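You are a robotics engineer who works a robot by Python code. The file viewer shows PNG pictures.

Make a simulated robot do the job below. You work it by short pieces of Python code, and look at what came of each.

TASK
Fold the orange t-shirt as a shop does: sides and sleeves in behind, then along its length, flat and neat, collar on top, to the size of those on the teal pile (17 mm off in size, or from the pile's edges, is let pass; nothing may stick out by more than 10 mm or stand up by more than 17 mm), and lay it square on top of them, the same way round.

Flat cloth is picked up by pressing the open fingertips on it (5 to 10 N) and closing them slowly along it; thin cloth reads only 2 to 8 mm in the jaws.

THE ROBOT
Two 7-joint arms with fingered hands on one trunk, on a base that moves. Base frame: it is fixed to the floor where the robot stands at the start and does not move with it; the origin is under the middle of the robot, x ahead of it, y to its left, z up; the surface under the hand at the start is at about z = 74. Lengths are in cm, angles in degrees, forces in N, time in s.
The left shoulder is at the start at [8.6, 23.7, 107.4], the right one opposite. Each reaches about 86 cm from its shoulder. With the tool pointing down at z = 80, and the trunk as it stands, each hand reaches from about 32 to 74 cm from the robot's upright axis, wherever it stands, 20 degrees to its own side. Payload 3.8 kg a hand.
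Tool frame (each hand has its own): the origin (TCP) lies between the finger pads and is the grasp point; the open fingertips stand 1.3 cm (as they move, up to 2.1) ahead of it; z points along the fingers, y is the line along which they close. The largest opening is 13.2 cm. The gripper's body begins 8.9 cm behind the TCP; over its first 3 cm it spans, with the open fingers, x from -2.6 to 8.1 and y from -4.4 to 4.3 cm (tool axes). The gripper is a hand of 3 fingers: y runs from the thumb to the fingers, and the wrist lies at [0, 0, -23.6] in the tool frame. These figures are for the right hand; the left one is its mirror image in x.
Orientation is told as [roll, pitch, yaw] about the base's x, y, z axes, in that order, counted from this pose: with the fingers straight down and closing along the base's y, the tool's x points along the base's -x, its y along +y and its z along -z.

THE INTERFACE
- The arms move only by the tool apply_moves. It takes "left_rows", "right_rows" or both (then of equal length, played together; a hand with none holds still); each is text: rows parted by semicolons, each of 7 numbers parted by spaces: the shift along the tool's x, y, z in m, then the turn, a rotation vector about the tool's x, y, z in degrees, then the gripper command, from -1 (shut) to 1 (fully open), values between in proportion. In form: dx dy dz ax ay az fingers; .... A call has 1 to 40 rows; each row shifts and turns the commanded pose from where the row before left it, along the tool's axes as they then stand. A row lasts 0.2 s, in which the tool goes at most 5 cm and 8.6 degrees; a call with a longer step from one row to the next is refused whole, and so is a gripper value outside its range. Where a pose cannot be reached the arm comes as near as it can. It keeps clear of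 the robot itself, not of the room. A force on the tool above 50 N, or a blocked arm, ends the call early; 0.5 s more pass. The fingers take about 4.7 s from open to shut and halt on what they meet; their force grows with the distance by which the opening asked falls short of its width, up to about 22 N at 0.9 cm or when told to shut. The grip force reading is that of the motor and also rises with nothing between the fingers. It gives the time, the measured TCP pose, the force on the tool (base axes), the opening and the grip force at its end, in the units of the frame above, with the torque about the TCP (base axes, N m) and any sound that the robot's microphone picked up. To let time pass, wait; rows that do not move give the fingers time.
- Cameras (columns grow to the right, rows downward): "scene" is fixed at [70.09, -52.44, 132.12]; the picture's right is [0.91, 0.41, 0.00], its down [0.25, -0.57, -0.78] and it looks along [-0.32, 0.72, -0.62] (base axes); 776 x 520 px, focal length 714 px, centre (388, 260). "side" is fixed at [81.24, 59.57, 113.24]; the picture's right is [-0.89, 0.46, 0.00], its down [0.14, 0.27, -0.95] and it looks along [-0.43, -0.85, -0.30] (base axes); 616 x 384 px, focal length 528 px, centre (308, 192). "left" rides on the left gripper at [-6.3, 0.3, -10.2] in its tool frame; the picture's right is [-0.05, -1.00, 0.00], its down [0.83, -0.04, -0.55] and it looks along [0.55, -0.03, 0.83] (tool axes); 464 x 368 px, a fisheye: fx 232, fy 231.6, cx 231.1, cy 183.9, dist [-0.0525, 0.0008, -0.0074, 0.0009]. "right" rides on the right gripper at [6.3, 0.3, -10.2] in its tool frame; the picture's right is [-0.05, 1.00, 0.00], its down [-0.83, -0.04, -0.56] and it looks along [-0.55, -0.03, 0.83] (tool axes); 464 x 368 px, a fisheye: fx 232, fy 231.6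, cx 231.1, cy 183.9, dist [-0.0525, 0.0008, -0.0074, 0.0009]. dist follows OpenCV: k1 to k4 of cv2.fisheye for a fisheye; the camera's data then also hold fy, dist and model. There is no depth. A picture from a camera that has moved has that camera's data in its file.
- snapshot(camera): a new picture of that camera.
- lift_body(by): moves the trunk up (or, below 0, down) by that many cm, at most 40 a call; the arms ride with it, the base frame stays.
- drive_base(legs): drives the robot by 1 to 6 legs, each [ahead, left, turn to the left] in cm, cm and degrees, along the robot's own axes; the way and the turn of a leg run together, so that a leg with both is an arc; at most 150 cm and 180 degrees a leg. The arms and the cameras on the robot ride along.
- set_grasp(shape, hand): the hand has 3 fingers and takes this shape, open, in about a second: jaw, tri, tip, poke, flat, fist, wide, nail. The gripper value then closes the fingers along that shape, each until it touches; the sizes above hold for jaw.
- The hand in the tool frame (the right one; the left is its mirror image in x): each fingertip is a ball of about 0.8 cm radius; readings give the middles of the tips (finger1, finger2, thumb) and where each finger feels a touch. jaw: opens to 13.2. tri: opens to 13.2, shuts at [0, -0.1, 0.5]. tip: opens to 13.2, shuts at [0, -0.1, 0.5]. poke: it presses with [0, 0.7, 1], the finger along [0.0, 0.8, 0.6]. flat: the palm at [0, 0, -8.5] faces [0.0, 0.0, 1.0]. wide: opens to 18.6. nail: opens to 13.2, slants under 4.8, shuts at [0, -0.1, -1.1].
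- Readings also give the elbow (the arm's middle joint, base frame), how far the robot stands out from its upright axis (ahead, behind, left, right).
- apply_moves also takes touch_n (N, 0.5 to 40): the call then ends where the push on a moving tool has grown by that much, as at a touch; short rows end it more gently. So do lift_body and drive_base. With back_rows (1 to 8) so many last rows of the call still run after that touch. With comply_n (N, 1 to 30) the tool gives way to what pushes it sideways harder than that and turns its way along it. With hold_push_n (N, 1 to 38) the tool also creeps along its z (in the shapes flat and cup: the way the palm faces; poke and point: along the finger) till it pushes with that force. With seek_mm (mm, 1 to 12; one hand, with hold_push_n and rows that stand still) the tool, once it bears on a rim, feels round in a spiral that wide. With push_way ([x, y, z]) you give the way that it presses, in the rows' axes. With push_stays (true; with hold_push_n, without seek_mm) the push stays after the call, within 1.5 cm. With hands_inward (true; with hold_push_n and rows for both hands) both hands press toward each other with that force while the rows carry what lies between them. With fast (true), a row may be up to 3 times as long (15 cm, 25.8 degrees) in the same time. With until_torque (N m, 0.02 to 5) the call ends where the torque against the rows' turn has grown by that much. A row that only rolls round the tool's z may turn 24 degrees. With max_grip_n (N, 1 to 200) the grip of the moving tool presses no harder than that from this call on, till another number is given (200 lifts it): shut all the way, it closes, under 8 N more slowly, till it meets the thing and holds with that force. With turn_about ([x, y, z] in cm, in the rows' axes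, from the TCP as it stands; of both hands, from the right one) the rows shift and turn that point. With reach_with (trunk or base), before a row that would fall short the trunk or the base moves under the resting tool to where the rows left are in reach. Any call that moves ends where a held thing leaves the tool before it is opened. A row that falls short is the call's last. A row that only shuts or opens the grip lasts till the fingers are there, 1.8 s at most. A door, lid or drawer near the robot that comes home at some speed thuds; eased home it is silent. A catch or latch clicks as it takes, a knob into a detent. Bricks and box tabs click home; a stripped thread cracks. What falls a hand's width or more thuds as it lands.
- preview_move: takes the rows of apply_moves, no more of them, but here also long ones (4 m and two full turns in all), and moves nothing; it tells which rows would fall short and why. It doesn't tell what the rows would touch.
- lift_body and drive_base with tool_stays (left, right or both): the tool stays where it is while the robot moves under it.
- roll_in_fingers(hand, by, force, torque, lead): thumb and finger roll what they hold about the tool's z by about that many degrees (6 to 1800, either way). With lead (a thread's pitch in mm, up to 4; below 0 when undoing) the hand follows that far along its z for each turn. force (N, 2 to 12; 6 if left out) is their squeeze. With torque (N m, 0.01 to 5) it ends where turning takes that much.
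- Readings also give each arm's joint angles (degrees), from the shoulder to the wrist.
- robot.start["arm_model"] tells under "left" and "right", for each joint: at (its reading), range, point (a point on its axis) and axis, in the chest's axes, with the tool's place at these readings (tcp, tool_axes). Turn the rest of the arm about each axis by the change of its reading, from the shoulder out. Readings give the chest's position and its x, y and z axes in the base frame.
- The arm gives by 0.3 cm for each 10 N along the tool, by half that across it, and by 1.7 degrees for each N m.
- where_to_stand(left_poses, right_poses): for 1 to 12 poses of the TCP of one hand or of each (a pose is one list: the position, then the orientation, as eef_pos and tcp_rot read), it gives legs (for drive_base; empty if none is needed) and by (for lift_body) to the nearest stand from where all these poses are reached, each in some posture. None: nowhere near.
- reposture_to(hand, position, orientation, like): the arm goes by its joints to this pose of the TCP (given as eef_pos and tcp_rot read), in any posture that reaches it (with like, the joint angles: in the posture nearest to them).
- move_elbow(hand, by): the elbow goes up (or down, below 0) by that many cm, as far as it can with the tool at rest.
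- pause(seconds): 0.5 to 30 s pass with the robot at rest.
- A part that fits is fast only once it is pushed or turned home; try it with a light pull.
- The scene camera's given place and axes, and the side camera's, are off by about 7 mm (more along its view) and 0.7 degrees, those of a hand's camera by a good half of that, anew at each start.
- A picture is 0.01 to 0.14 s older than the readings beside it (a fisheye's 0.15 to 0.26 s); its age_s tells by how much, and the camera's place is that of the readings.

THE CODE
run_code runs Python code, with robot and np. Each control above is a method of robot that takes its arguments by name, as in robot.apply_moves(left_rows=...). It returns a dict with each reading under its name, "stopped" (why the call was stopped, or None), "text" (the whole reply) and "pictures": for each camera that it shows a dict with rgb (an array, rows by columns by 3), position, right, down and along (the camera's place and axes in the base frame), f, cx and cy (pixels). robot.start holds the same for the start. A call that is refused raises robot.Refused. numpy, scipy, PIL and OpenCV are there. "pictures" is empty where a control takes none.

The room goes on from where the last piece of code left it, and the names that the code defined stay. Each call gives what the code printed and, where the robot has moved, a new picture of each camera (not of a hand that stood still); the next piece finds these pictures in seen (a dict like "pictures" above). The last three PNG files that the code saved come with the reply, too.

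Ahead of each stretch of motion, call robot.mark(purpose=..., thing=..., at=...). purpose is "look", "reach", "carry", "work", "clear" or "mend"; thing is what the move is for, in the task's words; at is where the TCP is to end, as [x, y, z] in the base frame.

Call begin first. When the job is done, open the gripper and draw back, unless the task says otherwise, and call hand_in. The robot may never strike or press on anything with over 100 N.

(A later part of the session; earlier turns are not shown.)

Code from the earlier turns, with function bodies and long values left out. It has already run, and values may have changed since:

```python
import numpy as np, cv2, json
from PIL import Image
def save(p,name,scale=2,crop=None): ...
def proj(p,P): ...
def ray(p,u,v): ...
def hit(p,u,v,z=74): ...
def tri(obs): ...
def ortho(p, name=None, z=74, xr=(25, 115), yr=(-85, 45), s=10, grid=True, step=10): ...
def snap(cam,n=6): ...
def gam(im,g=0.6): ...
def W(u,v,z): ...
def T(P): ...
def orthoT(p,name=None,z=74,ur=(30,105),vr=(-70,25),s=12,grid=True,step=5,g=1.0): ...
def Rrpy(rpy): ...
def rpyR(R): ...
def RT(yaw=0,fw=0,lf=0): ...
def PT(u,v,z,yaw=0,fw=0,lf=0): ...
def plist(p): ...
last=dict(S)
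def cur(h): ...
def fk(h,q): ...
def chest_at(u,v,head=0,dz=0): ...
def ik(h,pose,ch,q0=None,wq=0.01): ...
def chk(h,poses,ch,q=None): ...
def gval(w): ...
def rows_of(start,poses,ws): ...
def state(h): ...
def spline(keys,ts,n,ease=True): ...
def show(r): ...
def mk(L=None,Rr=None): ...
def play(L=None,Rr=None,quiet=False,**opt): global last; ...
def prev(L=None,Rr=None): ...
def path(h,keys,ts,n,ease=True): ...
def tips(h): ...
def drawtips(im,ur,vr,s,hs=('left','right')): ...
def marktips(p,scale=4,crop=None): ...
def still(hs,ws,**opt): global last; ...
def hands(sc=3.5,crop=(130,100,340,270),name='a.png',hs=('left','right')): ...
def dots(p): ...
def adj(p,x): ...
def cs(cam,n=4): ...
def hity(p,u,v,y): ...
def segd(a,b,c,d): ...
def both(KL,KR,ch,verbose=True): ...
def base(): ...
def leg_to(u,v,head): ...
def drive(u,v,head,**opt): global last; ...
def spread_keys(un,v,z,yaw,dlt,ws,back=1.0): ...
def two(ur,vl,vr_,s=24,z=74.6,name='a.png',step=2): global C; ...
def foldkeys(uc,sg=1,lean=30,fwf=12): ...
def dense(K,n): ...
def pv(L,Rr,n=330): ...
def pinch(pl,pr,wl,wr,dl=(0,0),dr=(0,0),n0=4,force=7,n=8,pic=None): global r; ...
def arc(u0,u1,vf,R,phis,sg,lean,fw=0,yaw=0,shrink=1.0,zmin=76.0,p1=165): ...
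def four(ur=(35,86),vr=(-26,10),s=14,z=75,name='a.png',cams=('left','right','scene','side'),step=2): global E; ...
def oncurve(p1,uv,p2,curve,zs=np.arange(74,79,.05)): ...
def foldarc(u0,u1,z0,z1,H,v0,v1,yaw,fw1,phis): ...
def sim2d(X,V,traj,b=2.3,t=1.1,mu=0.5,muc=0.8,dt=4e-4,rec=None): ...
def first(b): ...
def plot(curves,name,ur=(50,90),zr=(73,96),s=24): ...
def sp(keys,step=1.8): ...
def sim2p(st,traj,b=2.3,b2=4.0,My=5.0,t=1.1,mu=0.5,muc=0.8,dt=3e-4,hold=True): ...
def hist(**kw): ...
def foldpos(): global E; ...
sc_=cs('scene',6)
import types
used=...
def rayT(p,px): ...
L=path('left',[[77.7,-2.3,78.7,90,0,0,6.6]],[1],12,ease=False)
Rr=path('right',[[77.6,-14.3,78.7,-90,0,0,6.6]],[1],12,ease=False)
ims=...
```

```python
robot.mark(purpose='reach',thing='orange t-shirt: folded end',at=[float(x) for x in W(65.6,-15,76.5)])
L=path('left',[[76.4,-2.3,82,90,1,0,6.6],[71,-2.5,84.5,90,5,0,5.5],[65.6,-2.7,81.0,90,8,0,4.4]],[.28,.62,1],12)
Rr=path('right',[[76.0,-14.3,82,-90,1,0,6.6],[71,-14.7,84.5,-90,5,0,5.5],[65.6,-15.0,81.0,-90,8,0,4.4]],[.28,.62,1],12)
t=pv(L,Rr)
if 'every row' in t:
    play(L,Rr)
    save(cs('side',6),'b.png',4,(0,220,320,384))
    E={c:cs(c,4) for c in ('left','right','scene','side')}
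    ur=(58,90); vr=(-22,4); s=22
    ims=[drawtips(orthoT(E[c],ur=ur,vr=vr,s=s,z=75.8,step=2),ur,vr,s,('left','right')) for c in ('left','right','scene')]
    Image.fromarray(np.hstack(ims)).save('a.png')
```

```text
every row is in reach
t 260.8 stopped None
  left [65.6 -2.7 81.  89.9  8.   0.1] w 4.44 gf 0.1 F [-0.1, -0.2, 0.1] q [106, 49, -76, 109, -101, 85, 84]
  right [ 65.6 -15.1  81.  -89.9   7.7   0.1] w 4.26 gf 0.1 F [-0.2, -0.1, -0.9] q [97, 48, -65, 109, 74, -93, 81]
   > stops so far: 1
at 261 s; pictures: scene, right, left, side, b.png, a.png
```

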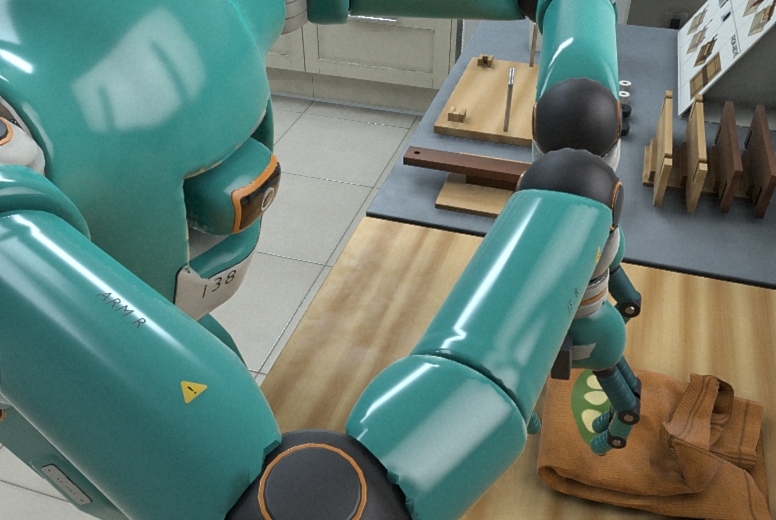

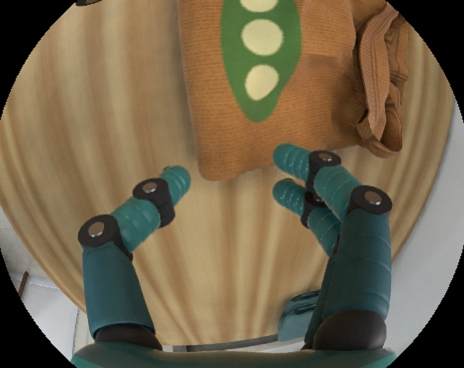

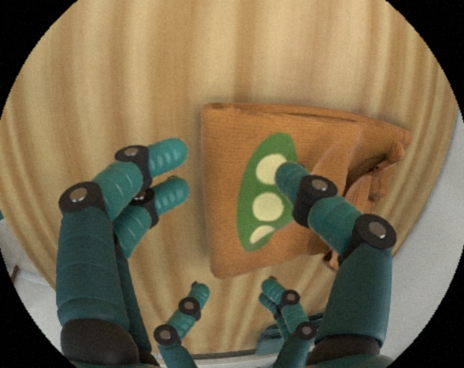

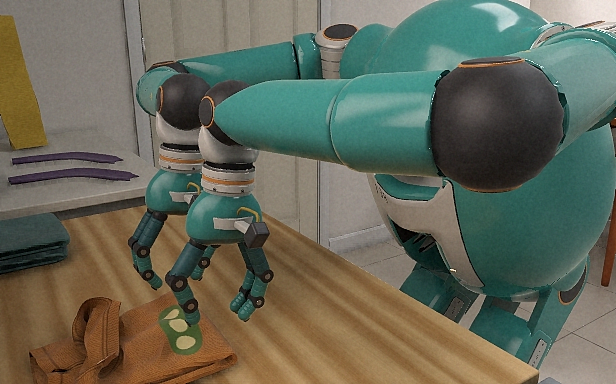

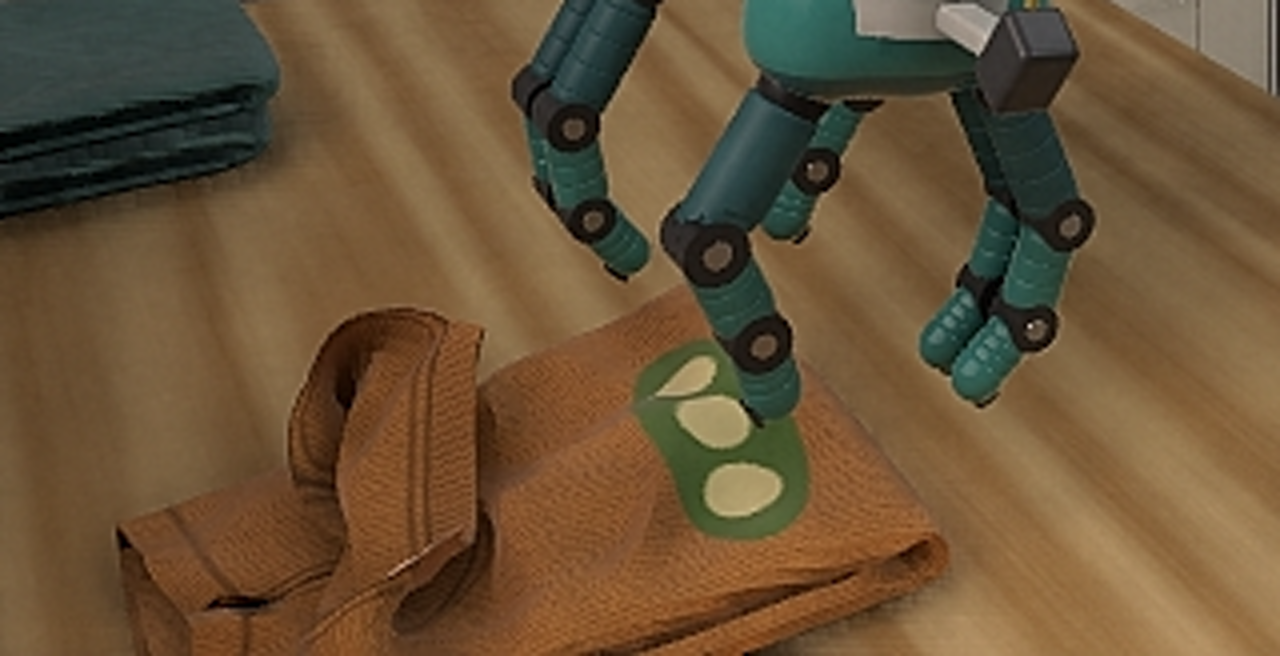

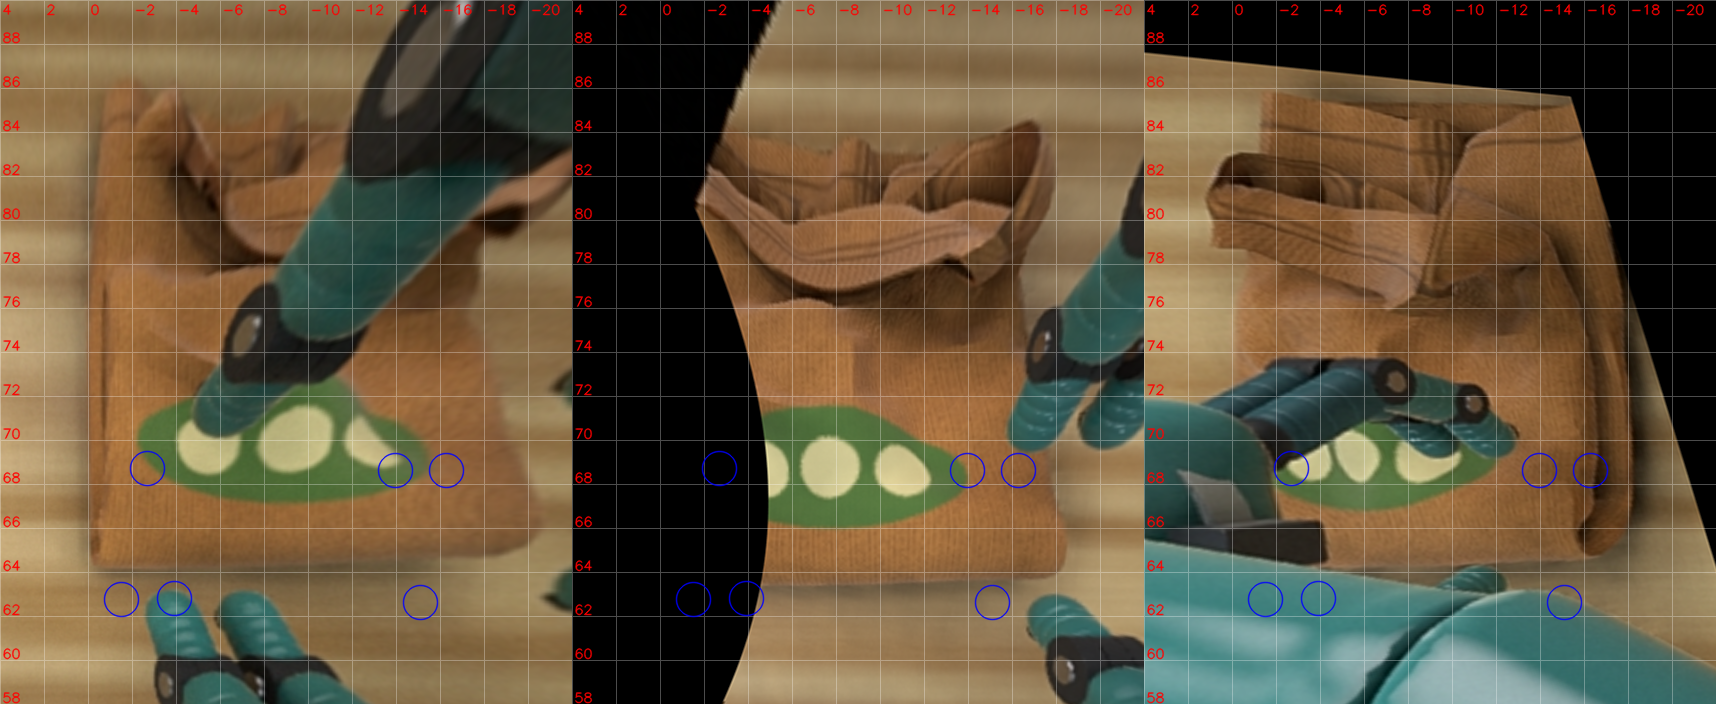

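```python
L=path('left',[[65.7,-2.7,76.9,90,8,0,3.8]],[1],4)
Rr=path('right',[[65.3,-15.1,76.9,-90,8,0,3.8]],[1],4)
play(L,Rr,quiet=True)
r=still(['left','right'],[3.8]*6,hold_push_n=7)
i1=[snap(h,2)['rgb'] for h in ('left','right')]
save(cs('side',6),'b.png',4,(0,220,320,384))
z_=lambda im: cv2.resize(im[100:260,130:340],None,fx=3.5,fy=3.5,interpolation=cv2.INTER_CUBIC)
Image.fromarray(np.hstack([z_(i) for i in i1])).save('a.png')
print([l for l in r['text'].split('\n') if 'touch' in l or 'tips' in l])
```

```text
t 263.6 stopped None
  left [65.8 -2.8 75.7 89.9  8.2  0.2] w 3.87 gf 0.1 F [-0.1, 0.3, 3.9] q [101, 47, -79, 106, -107, 81, 84]
  right [ 65.4 -15.   75.9 -90.    8.2  -0.1] w 3.75 gf 0.1 F [-1.9, -2.4, 8.4] q [92, 46, -68, 108, 68, -89, 81]
   > left_touch: [-, [1.16, 2.53, 1.46], -]
   > right_touch: [-, -, [0.38, -3.08, 1.36]]
   > stops so far: 1
['left_fingertips: [[-1.15, 2.71, 0.53], [1.27, 2.77, 0.54], [-0.01, -2.8, 0.3]]', 'left_touch: [-, [1.16, 2.53, 1.46], -]', 'right_fingertips: [[1.22, 2.74, 0.45], [-1.22, 2.69, 0.65], [-0.01, -2.75, 0.44]]', 'right_touch: [-, -, [0.38, -3.08, 1.36]]']
at 264 s; pictures: scene, right, left, side, b.png, a.png
```

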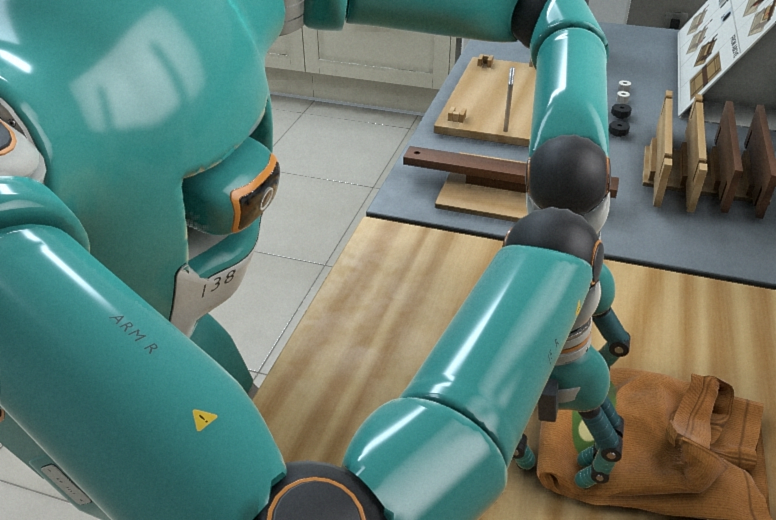

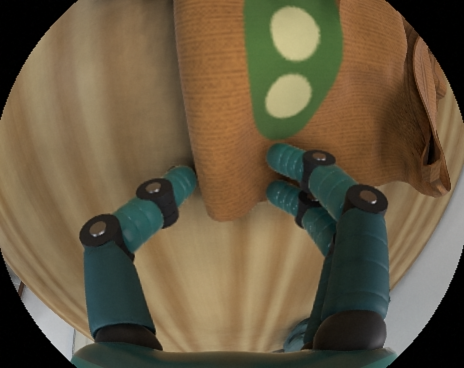

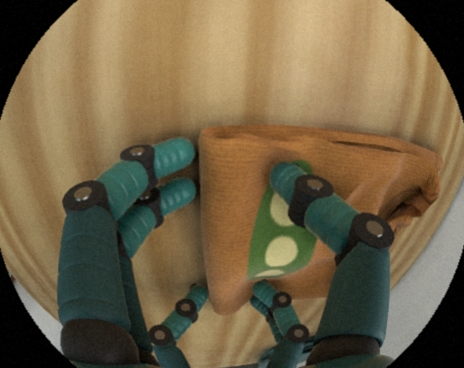

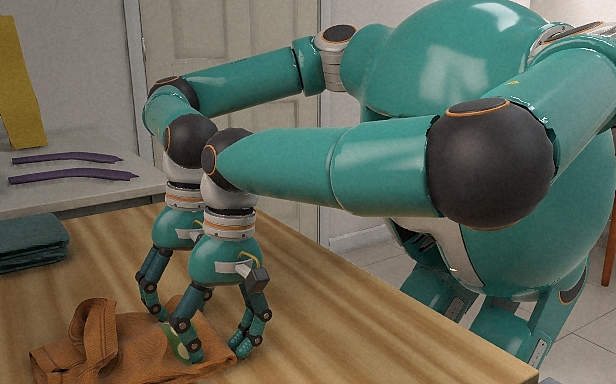

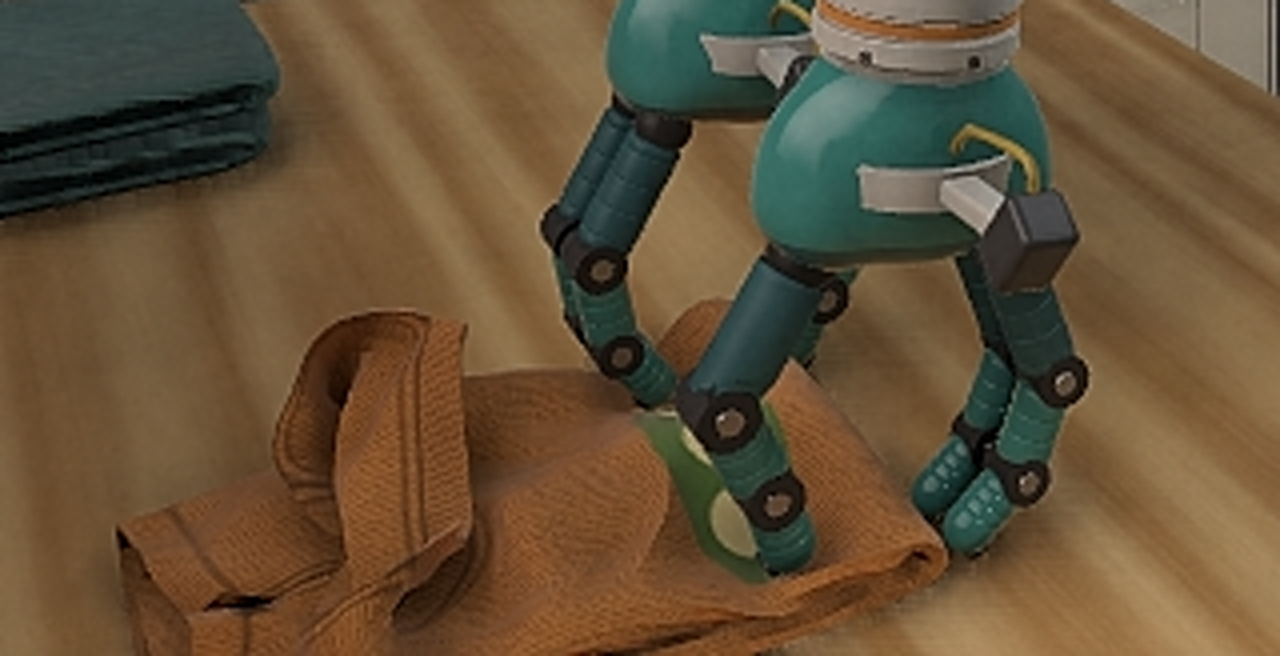

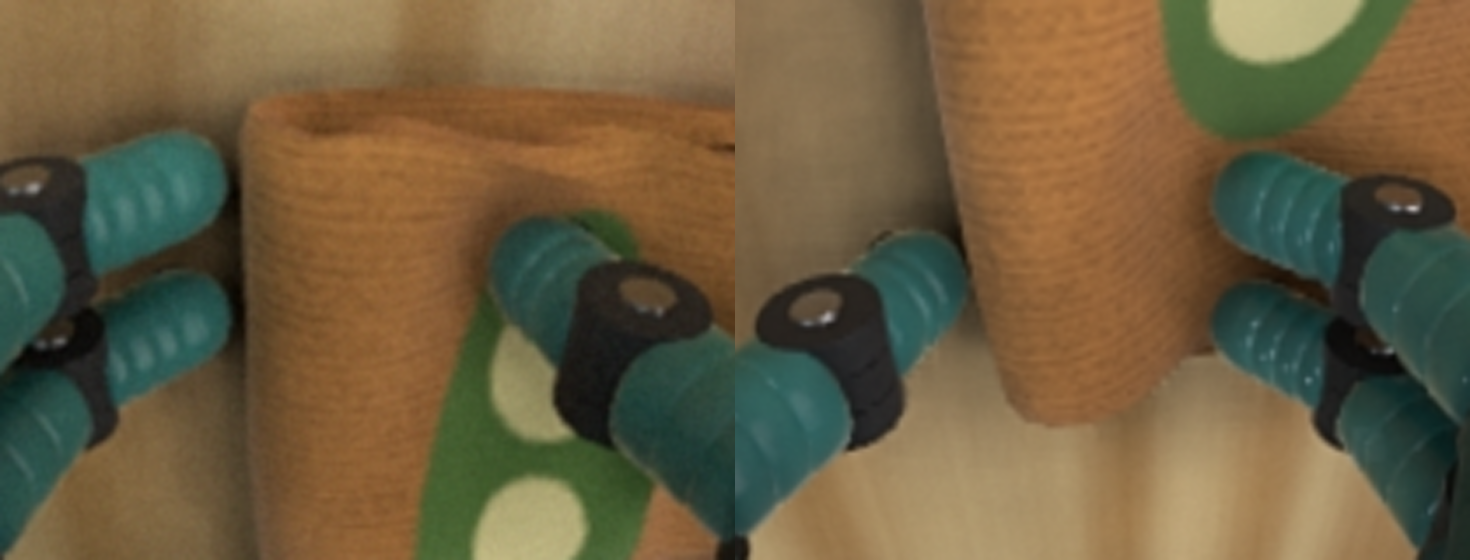

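```python
K={}
for h in ('left','right'):
    s=state(h); k=[]
    for f in list(np.arange(1,10)/9)+[1]:
        q=s.copy(); g_=min(1,f*1.25); q[0]+=1.4*g_; q[4]+=3*g_; q[6]=3.8*(1-f); k.append(q)
    K[h]=np.array(k)
r=play(K['left'],K['right'],hold_push_n=6)
i2=[snap(h,2)['rgb'] for h in ('left','right')]
save(cs('side',6),'b.png',4,(0,220,320,384))
Image.fromarray(np.hstack([z_(i) for i in i2])).save('a.png')
save(cs('scene',6),'c.png',4,(480,350,776,520))
```

```text
t 266.2 stopped None
  left [67.2 -2.8 75.5 90.  11.  -0.1] w 1.23 gf 21.9 F [-1.9, -0.2, 6.8] q [101, 46, -79, 106, -110, 80, 84]
  right [ 66.8 -15.   75.8 -90.   11.4   0.1] w 1.44 gf 22.1 F [-2.1, -0.1, 6.0] q [92, 46, -69, 108, 65, -88, 81]
   > stops so far: 1
at 266 s; pictures: scene, right, left, side, b.png, a.png, c.png
```

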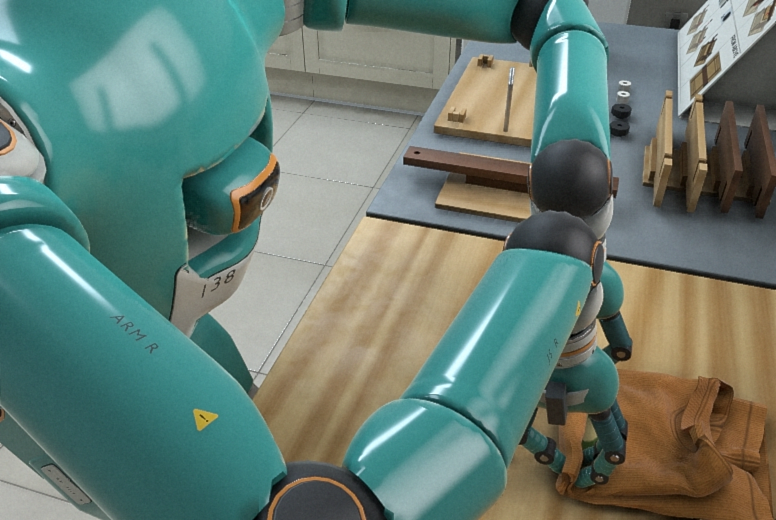

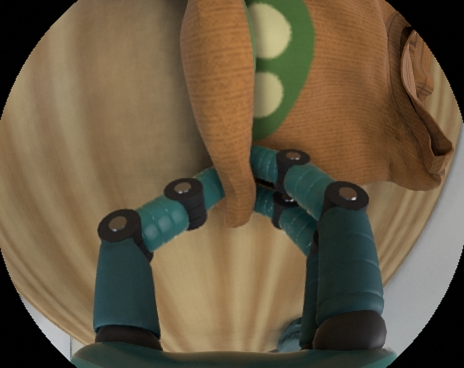

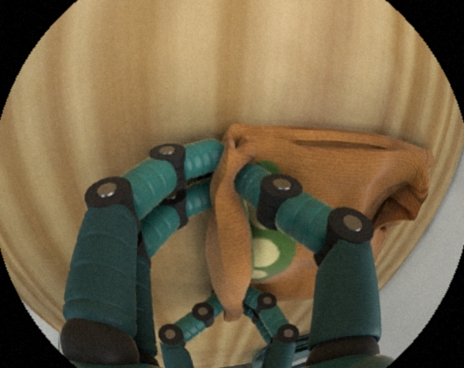

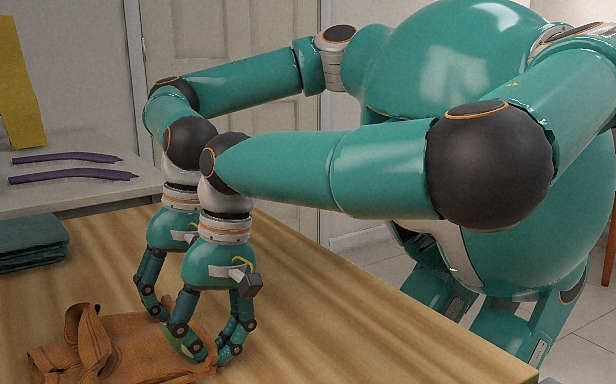

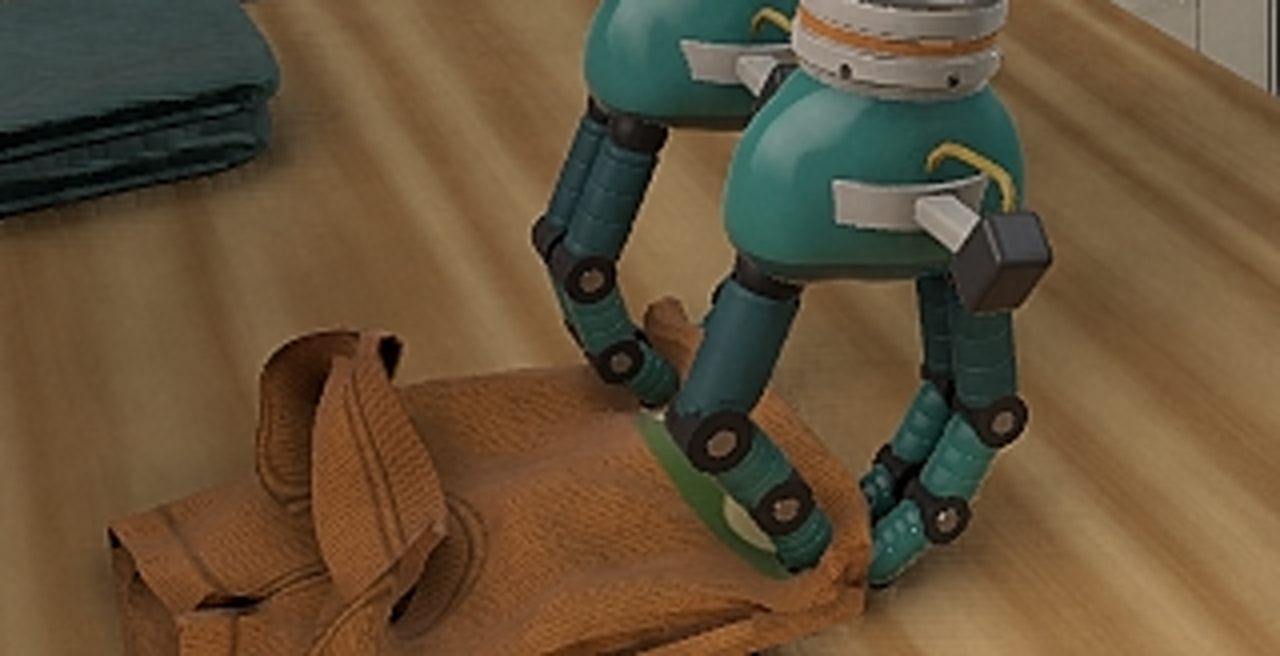

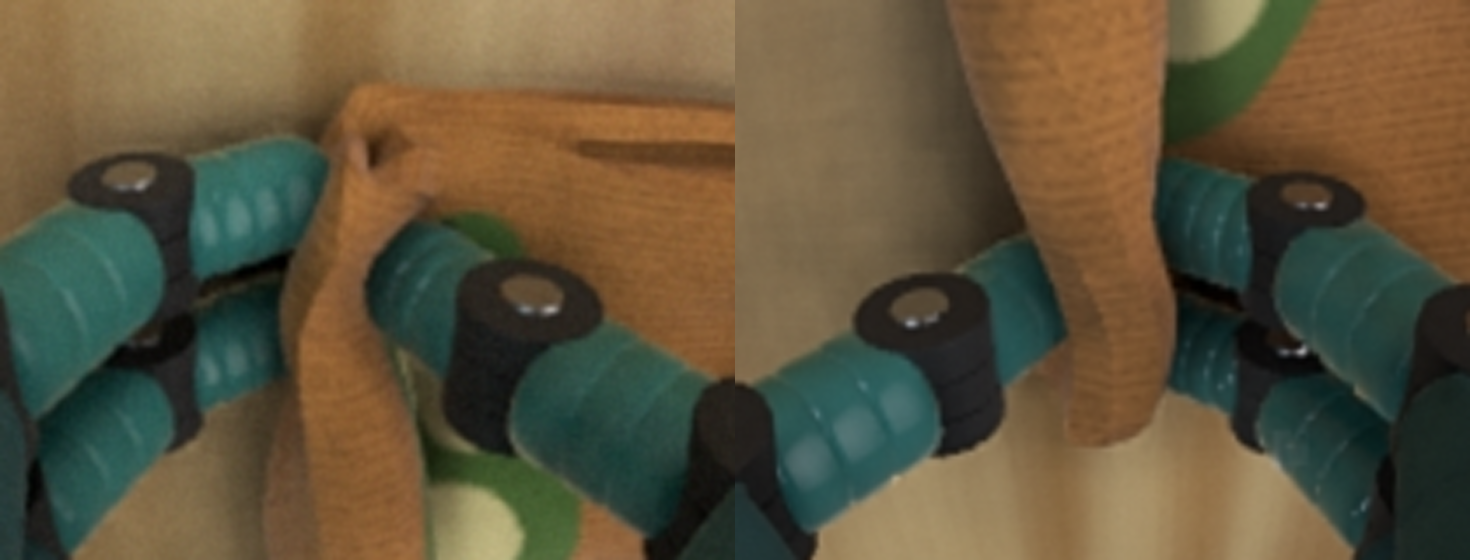

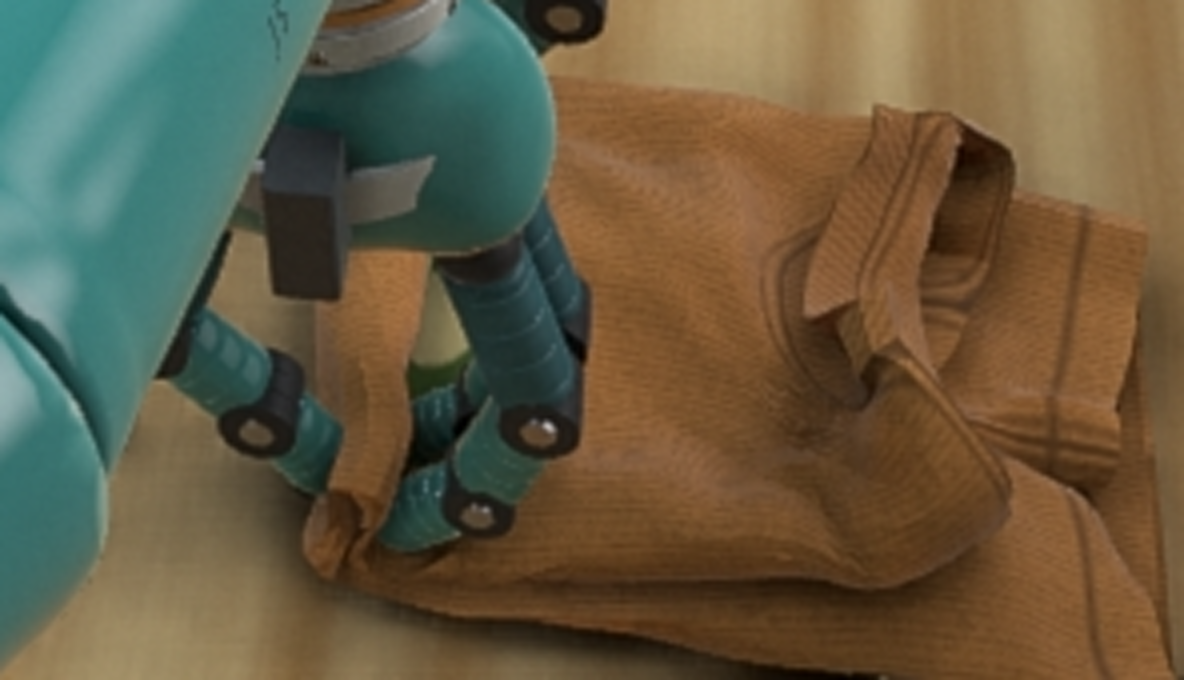

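```python
import json
def loadp(n,cam):
    d=json.load(open('pics/%03d_%s.json'%(n,cam))); d['rgb']=np.array(Image.open('pics/%03d_%s.png'%(n,cam)).convert('RGB')); return d
p0=robot.start['pictures']
a=orthoT(p0['right'],ur=(-25,60),vr=(-110,30),s=7,z=3,step=10,g=0.7)
b=orthoT(p0['side'],ur=(-60,60),vr=(-170,-30),s=7,z=0,step=10,g=0.7)
Image.fromarray(a).save('a.png'); Image.fromarray(b).save('b.png')
Image.fromarray(np.hstack([cv2.resize(gam(p0[c]['rgb'],.7),None,fx=1.7,fy=1.7) for c in ('left','right')])).save('c.png')
```

```text
at 266 s; pictures: a.png, b.png, c.png
```

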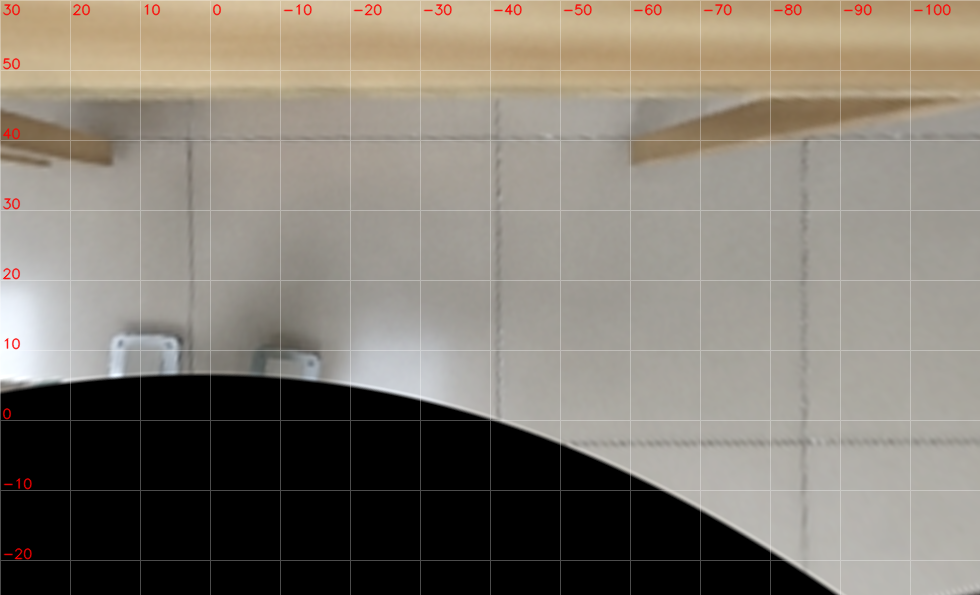

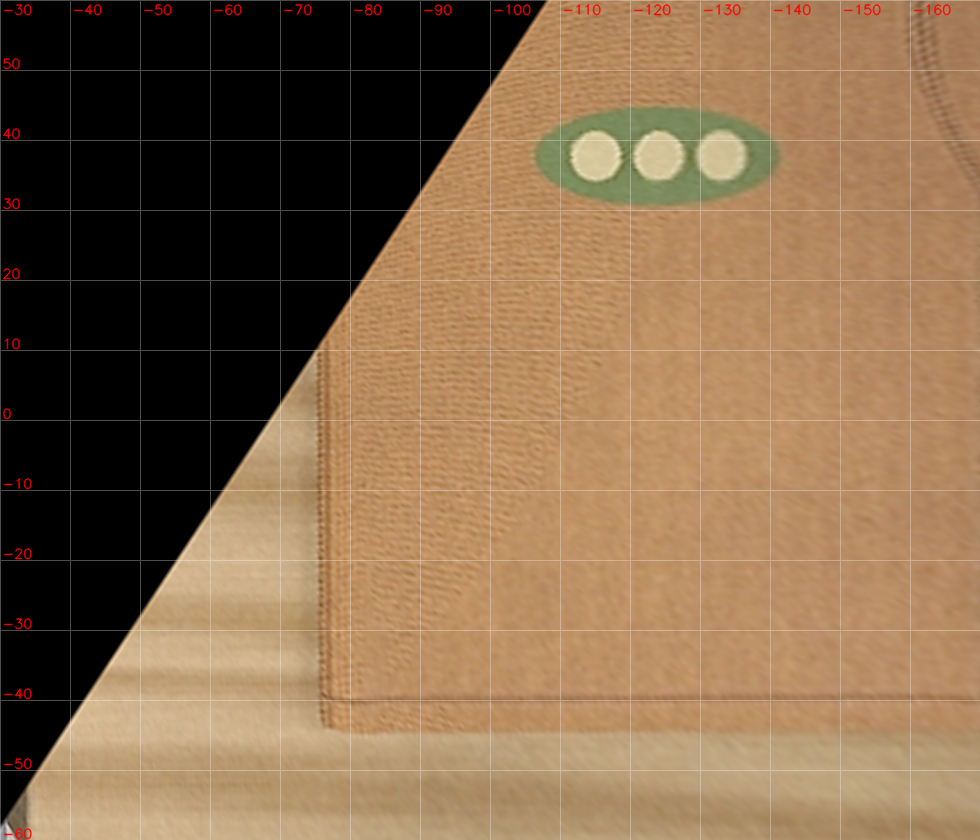

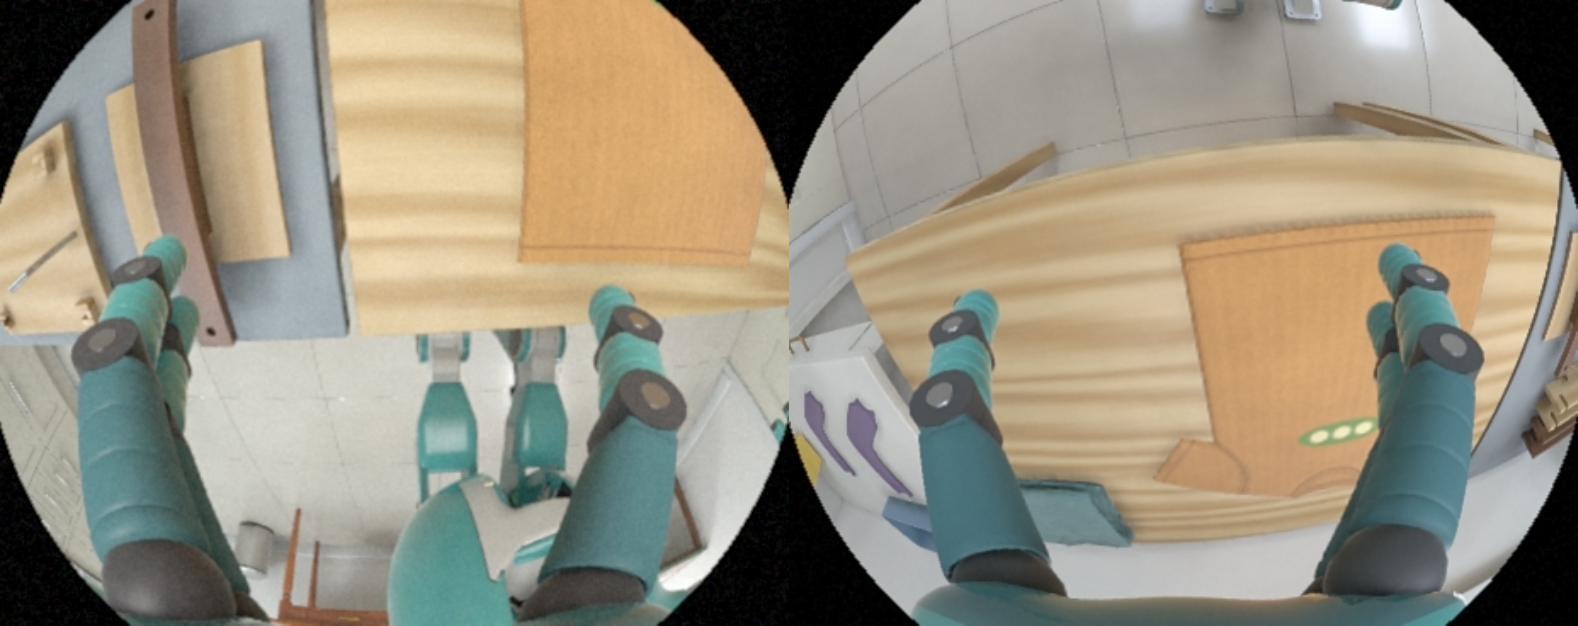

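```python
sl,sr=state('left'),state('right')
def keysLR(keys,v=None,dv=None):
    "keys: u,z,fw"
    v=(sl[1]+sr[1])/2 if v is None else v; dv=(sl[1]-sr[1])/2 if dv is None else dv
    return [[k[0]+DU,v+dv,k[1],90,k[2],0,0] for k in keys],[[k[0]-DU,v-dv,k[1],-90,k[2],0,0] for k in keys]
DU=(sl[0]-sr[0])/2-0.1
kl,kr=keysLR([(68,80.5,14),(73,89.5,23),(80,96.5,32),(85,101,38)],dv=(sl[1]-sr[1])/2+.1)
L=path('left',kl,[.2,.5,.78,1],18); Rr=path('right',kr,[.2,.5,.78,1],18)
kl2,kr2=keysLR([(95.5,99,48),(95.5,96,48),(88,90,40),(80,83,32),(77,80,28)])
t=pv(np.vstack([L,kl2]),np.vstack([Rr,kr2]))
robot.mark(purpose='carry',thing='orange t-shirt',at=[float(x) for x in W(77,-58.9,80)])
if 'every row' in t:
    play(L[:7],Rr[:7])
    save(cs('side',4),'b.png',3,(0,150,430,384))
    hands(3.5,(130,100,340,270))
```

```text
every row is in reach
t 268.2 stopped None
  left [70.6 -2.6 85.4 90.  18.7  0.2] w 1.08 gf 22.5 F [0.0, -0.7, -0.5] q [109, 50, -74, 108, -108, 86, 83]
  right [ 70.5 -15.1  85.3 -90.   18.5  -0.4] w 1.26 gf 21.4 F [-0.2, 0.5, -1.0] q [100, 48, -63, 108, 67, -94, 79]
   > stops so far: 1
at 268 s; pictures: scene, right, left, side, b.png, a.png
```

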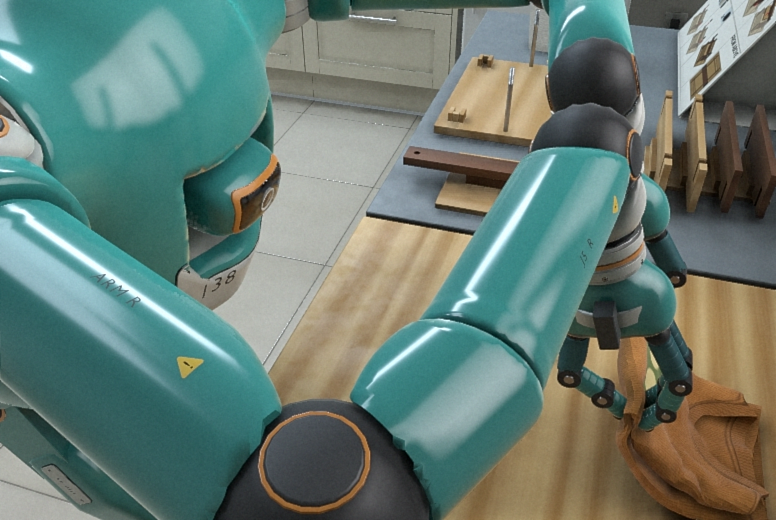

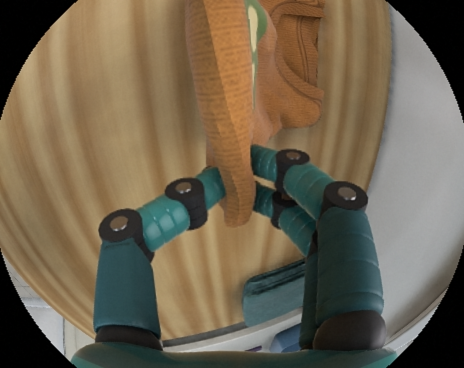

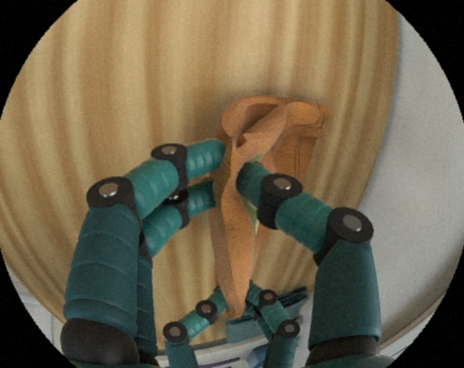

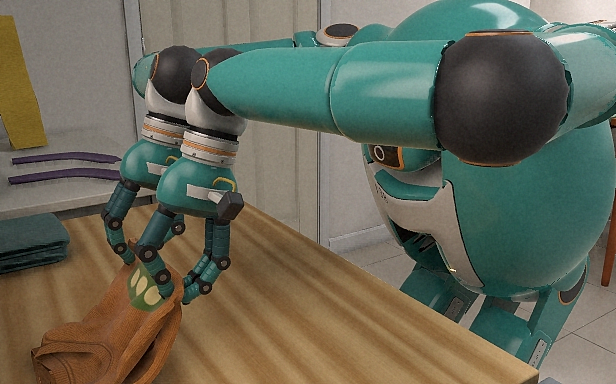

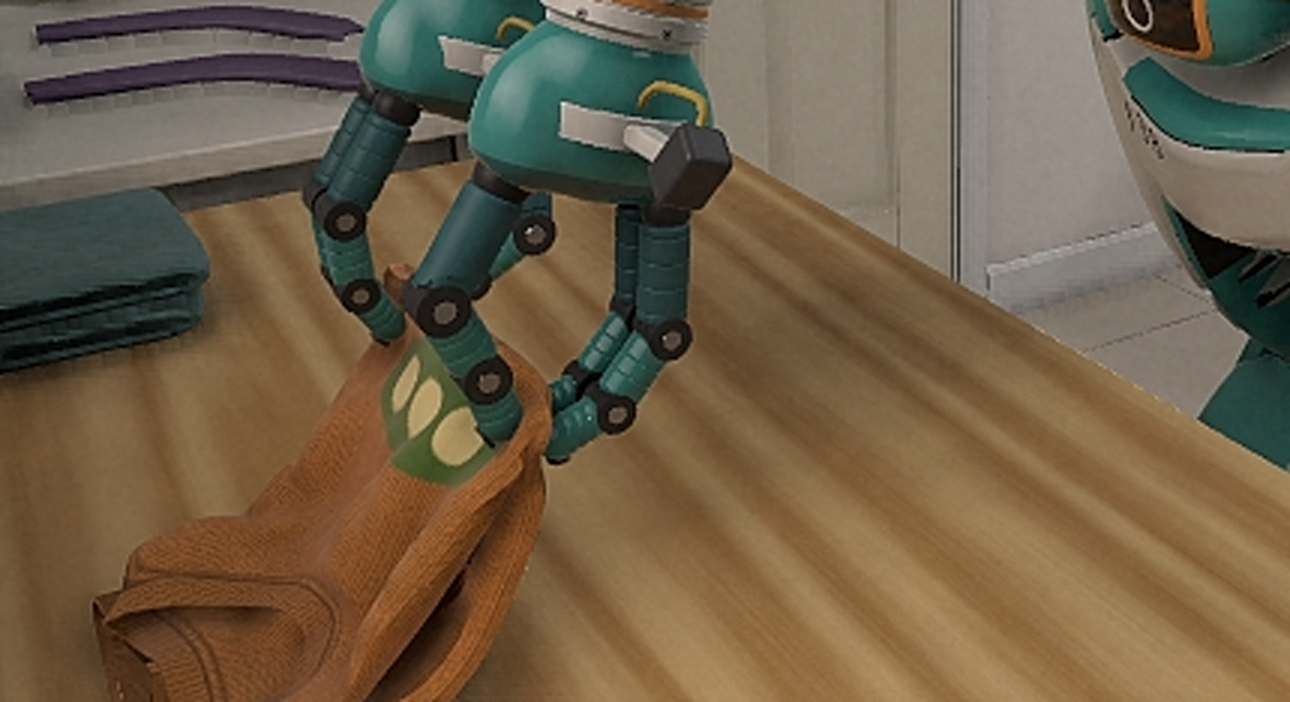

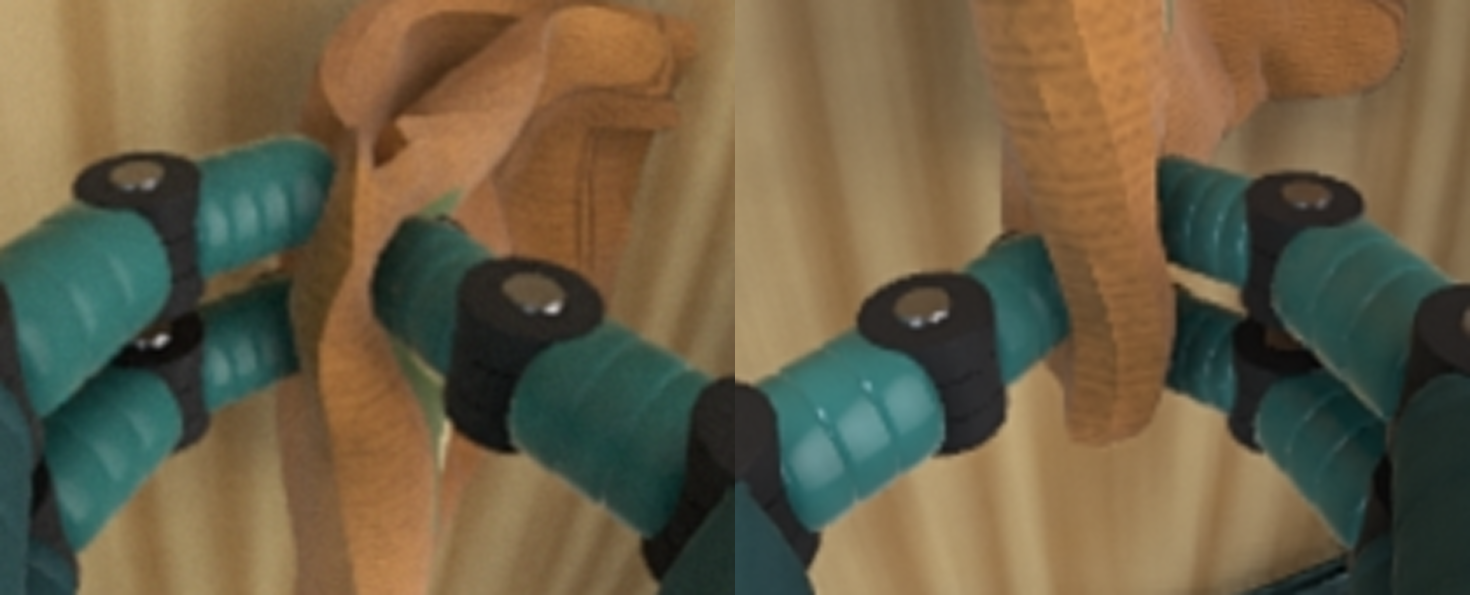

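```python
play(L[7:],Rr[7:])
save(cs('side',6),'b.png',4,(0,130,260,384))
save(cs('scene',4),'c.png',3,(480,200,776,520))
hands(3,(100,30,380,300))
```

```text
t 271.0 stopped None
  left [ 85.   -2.6 101.   90.   38.   -0.1] w 0.96 gf 21.8 F [0.0, -0.5, 0.0] q [121, 48, -71, 86, -114, 82, 67]
  right [ 84.9 -15.1 101.  -90.   38.    0.3] w 1.23 gf 22.3 F [-0.2, 0.9, -1.0] q [115, 46, -61, 87, 60, -88, 63]
   > stops so far: 1
at 272 s; pictures: scene, right, left, side, b.png, c.png, a.png
```

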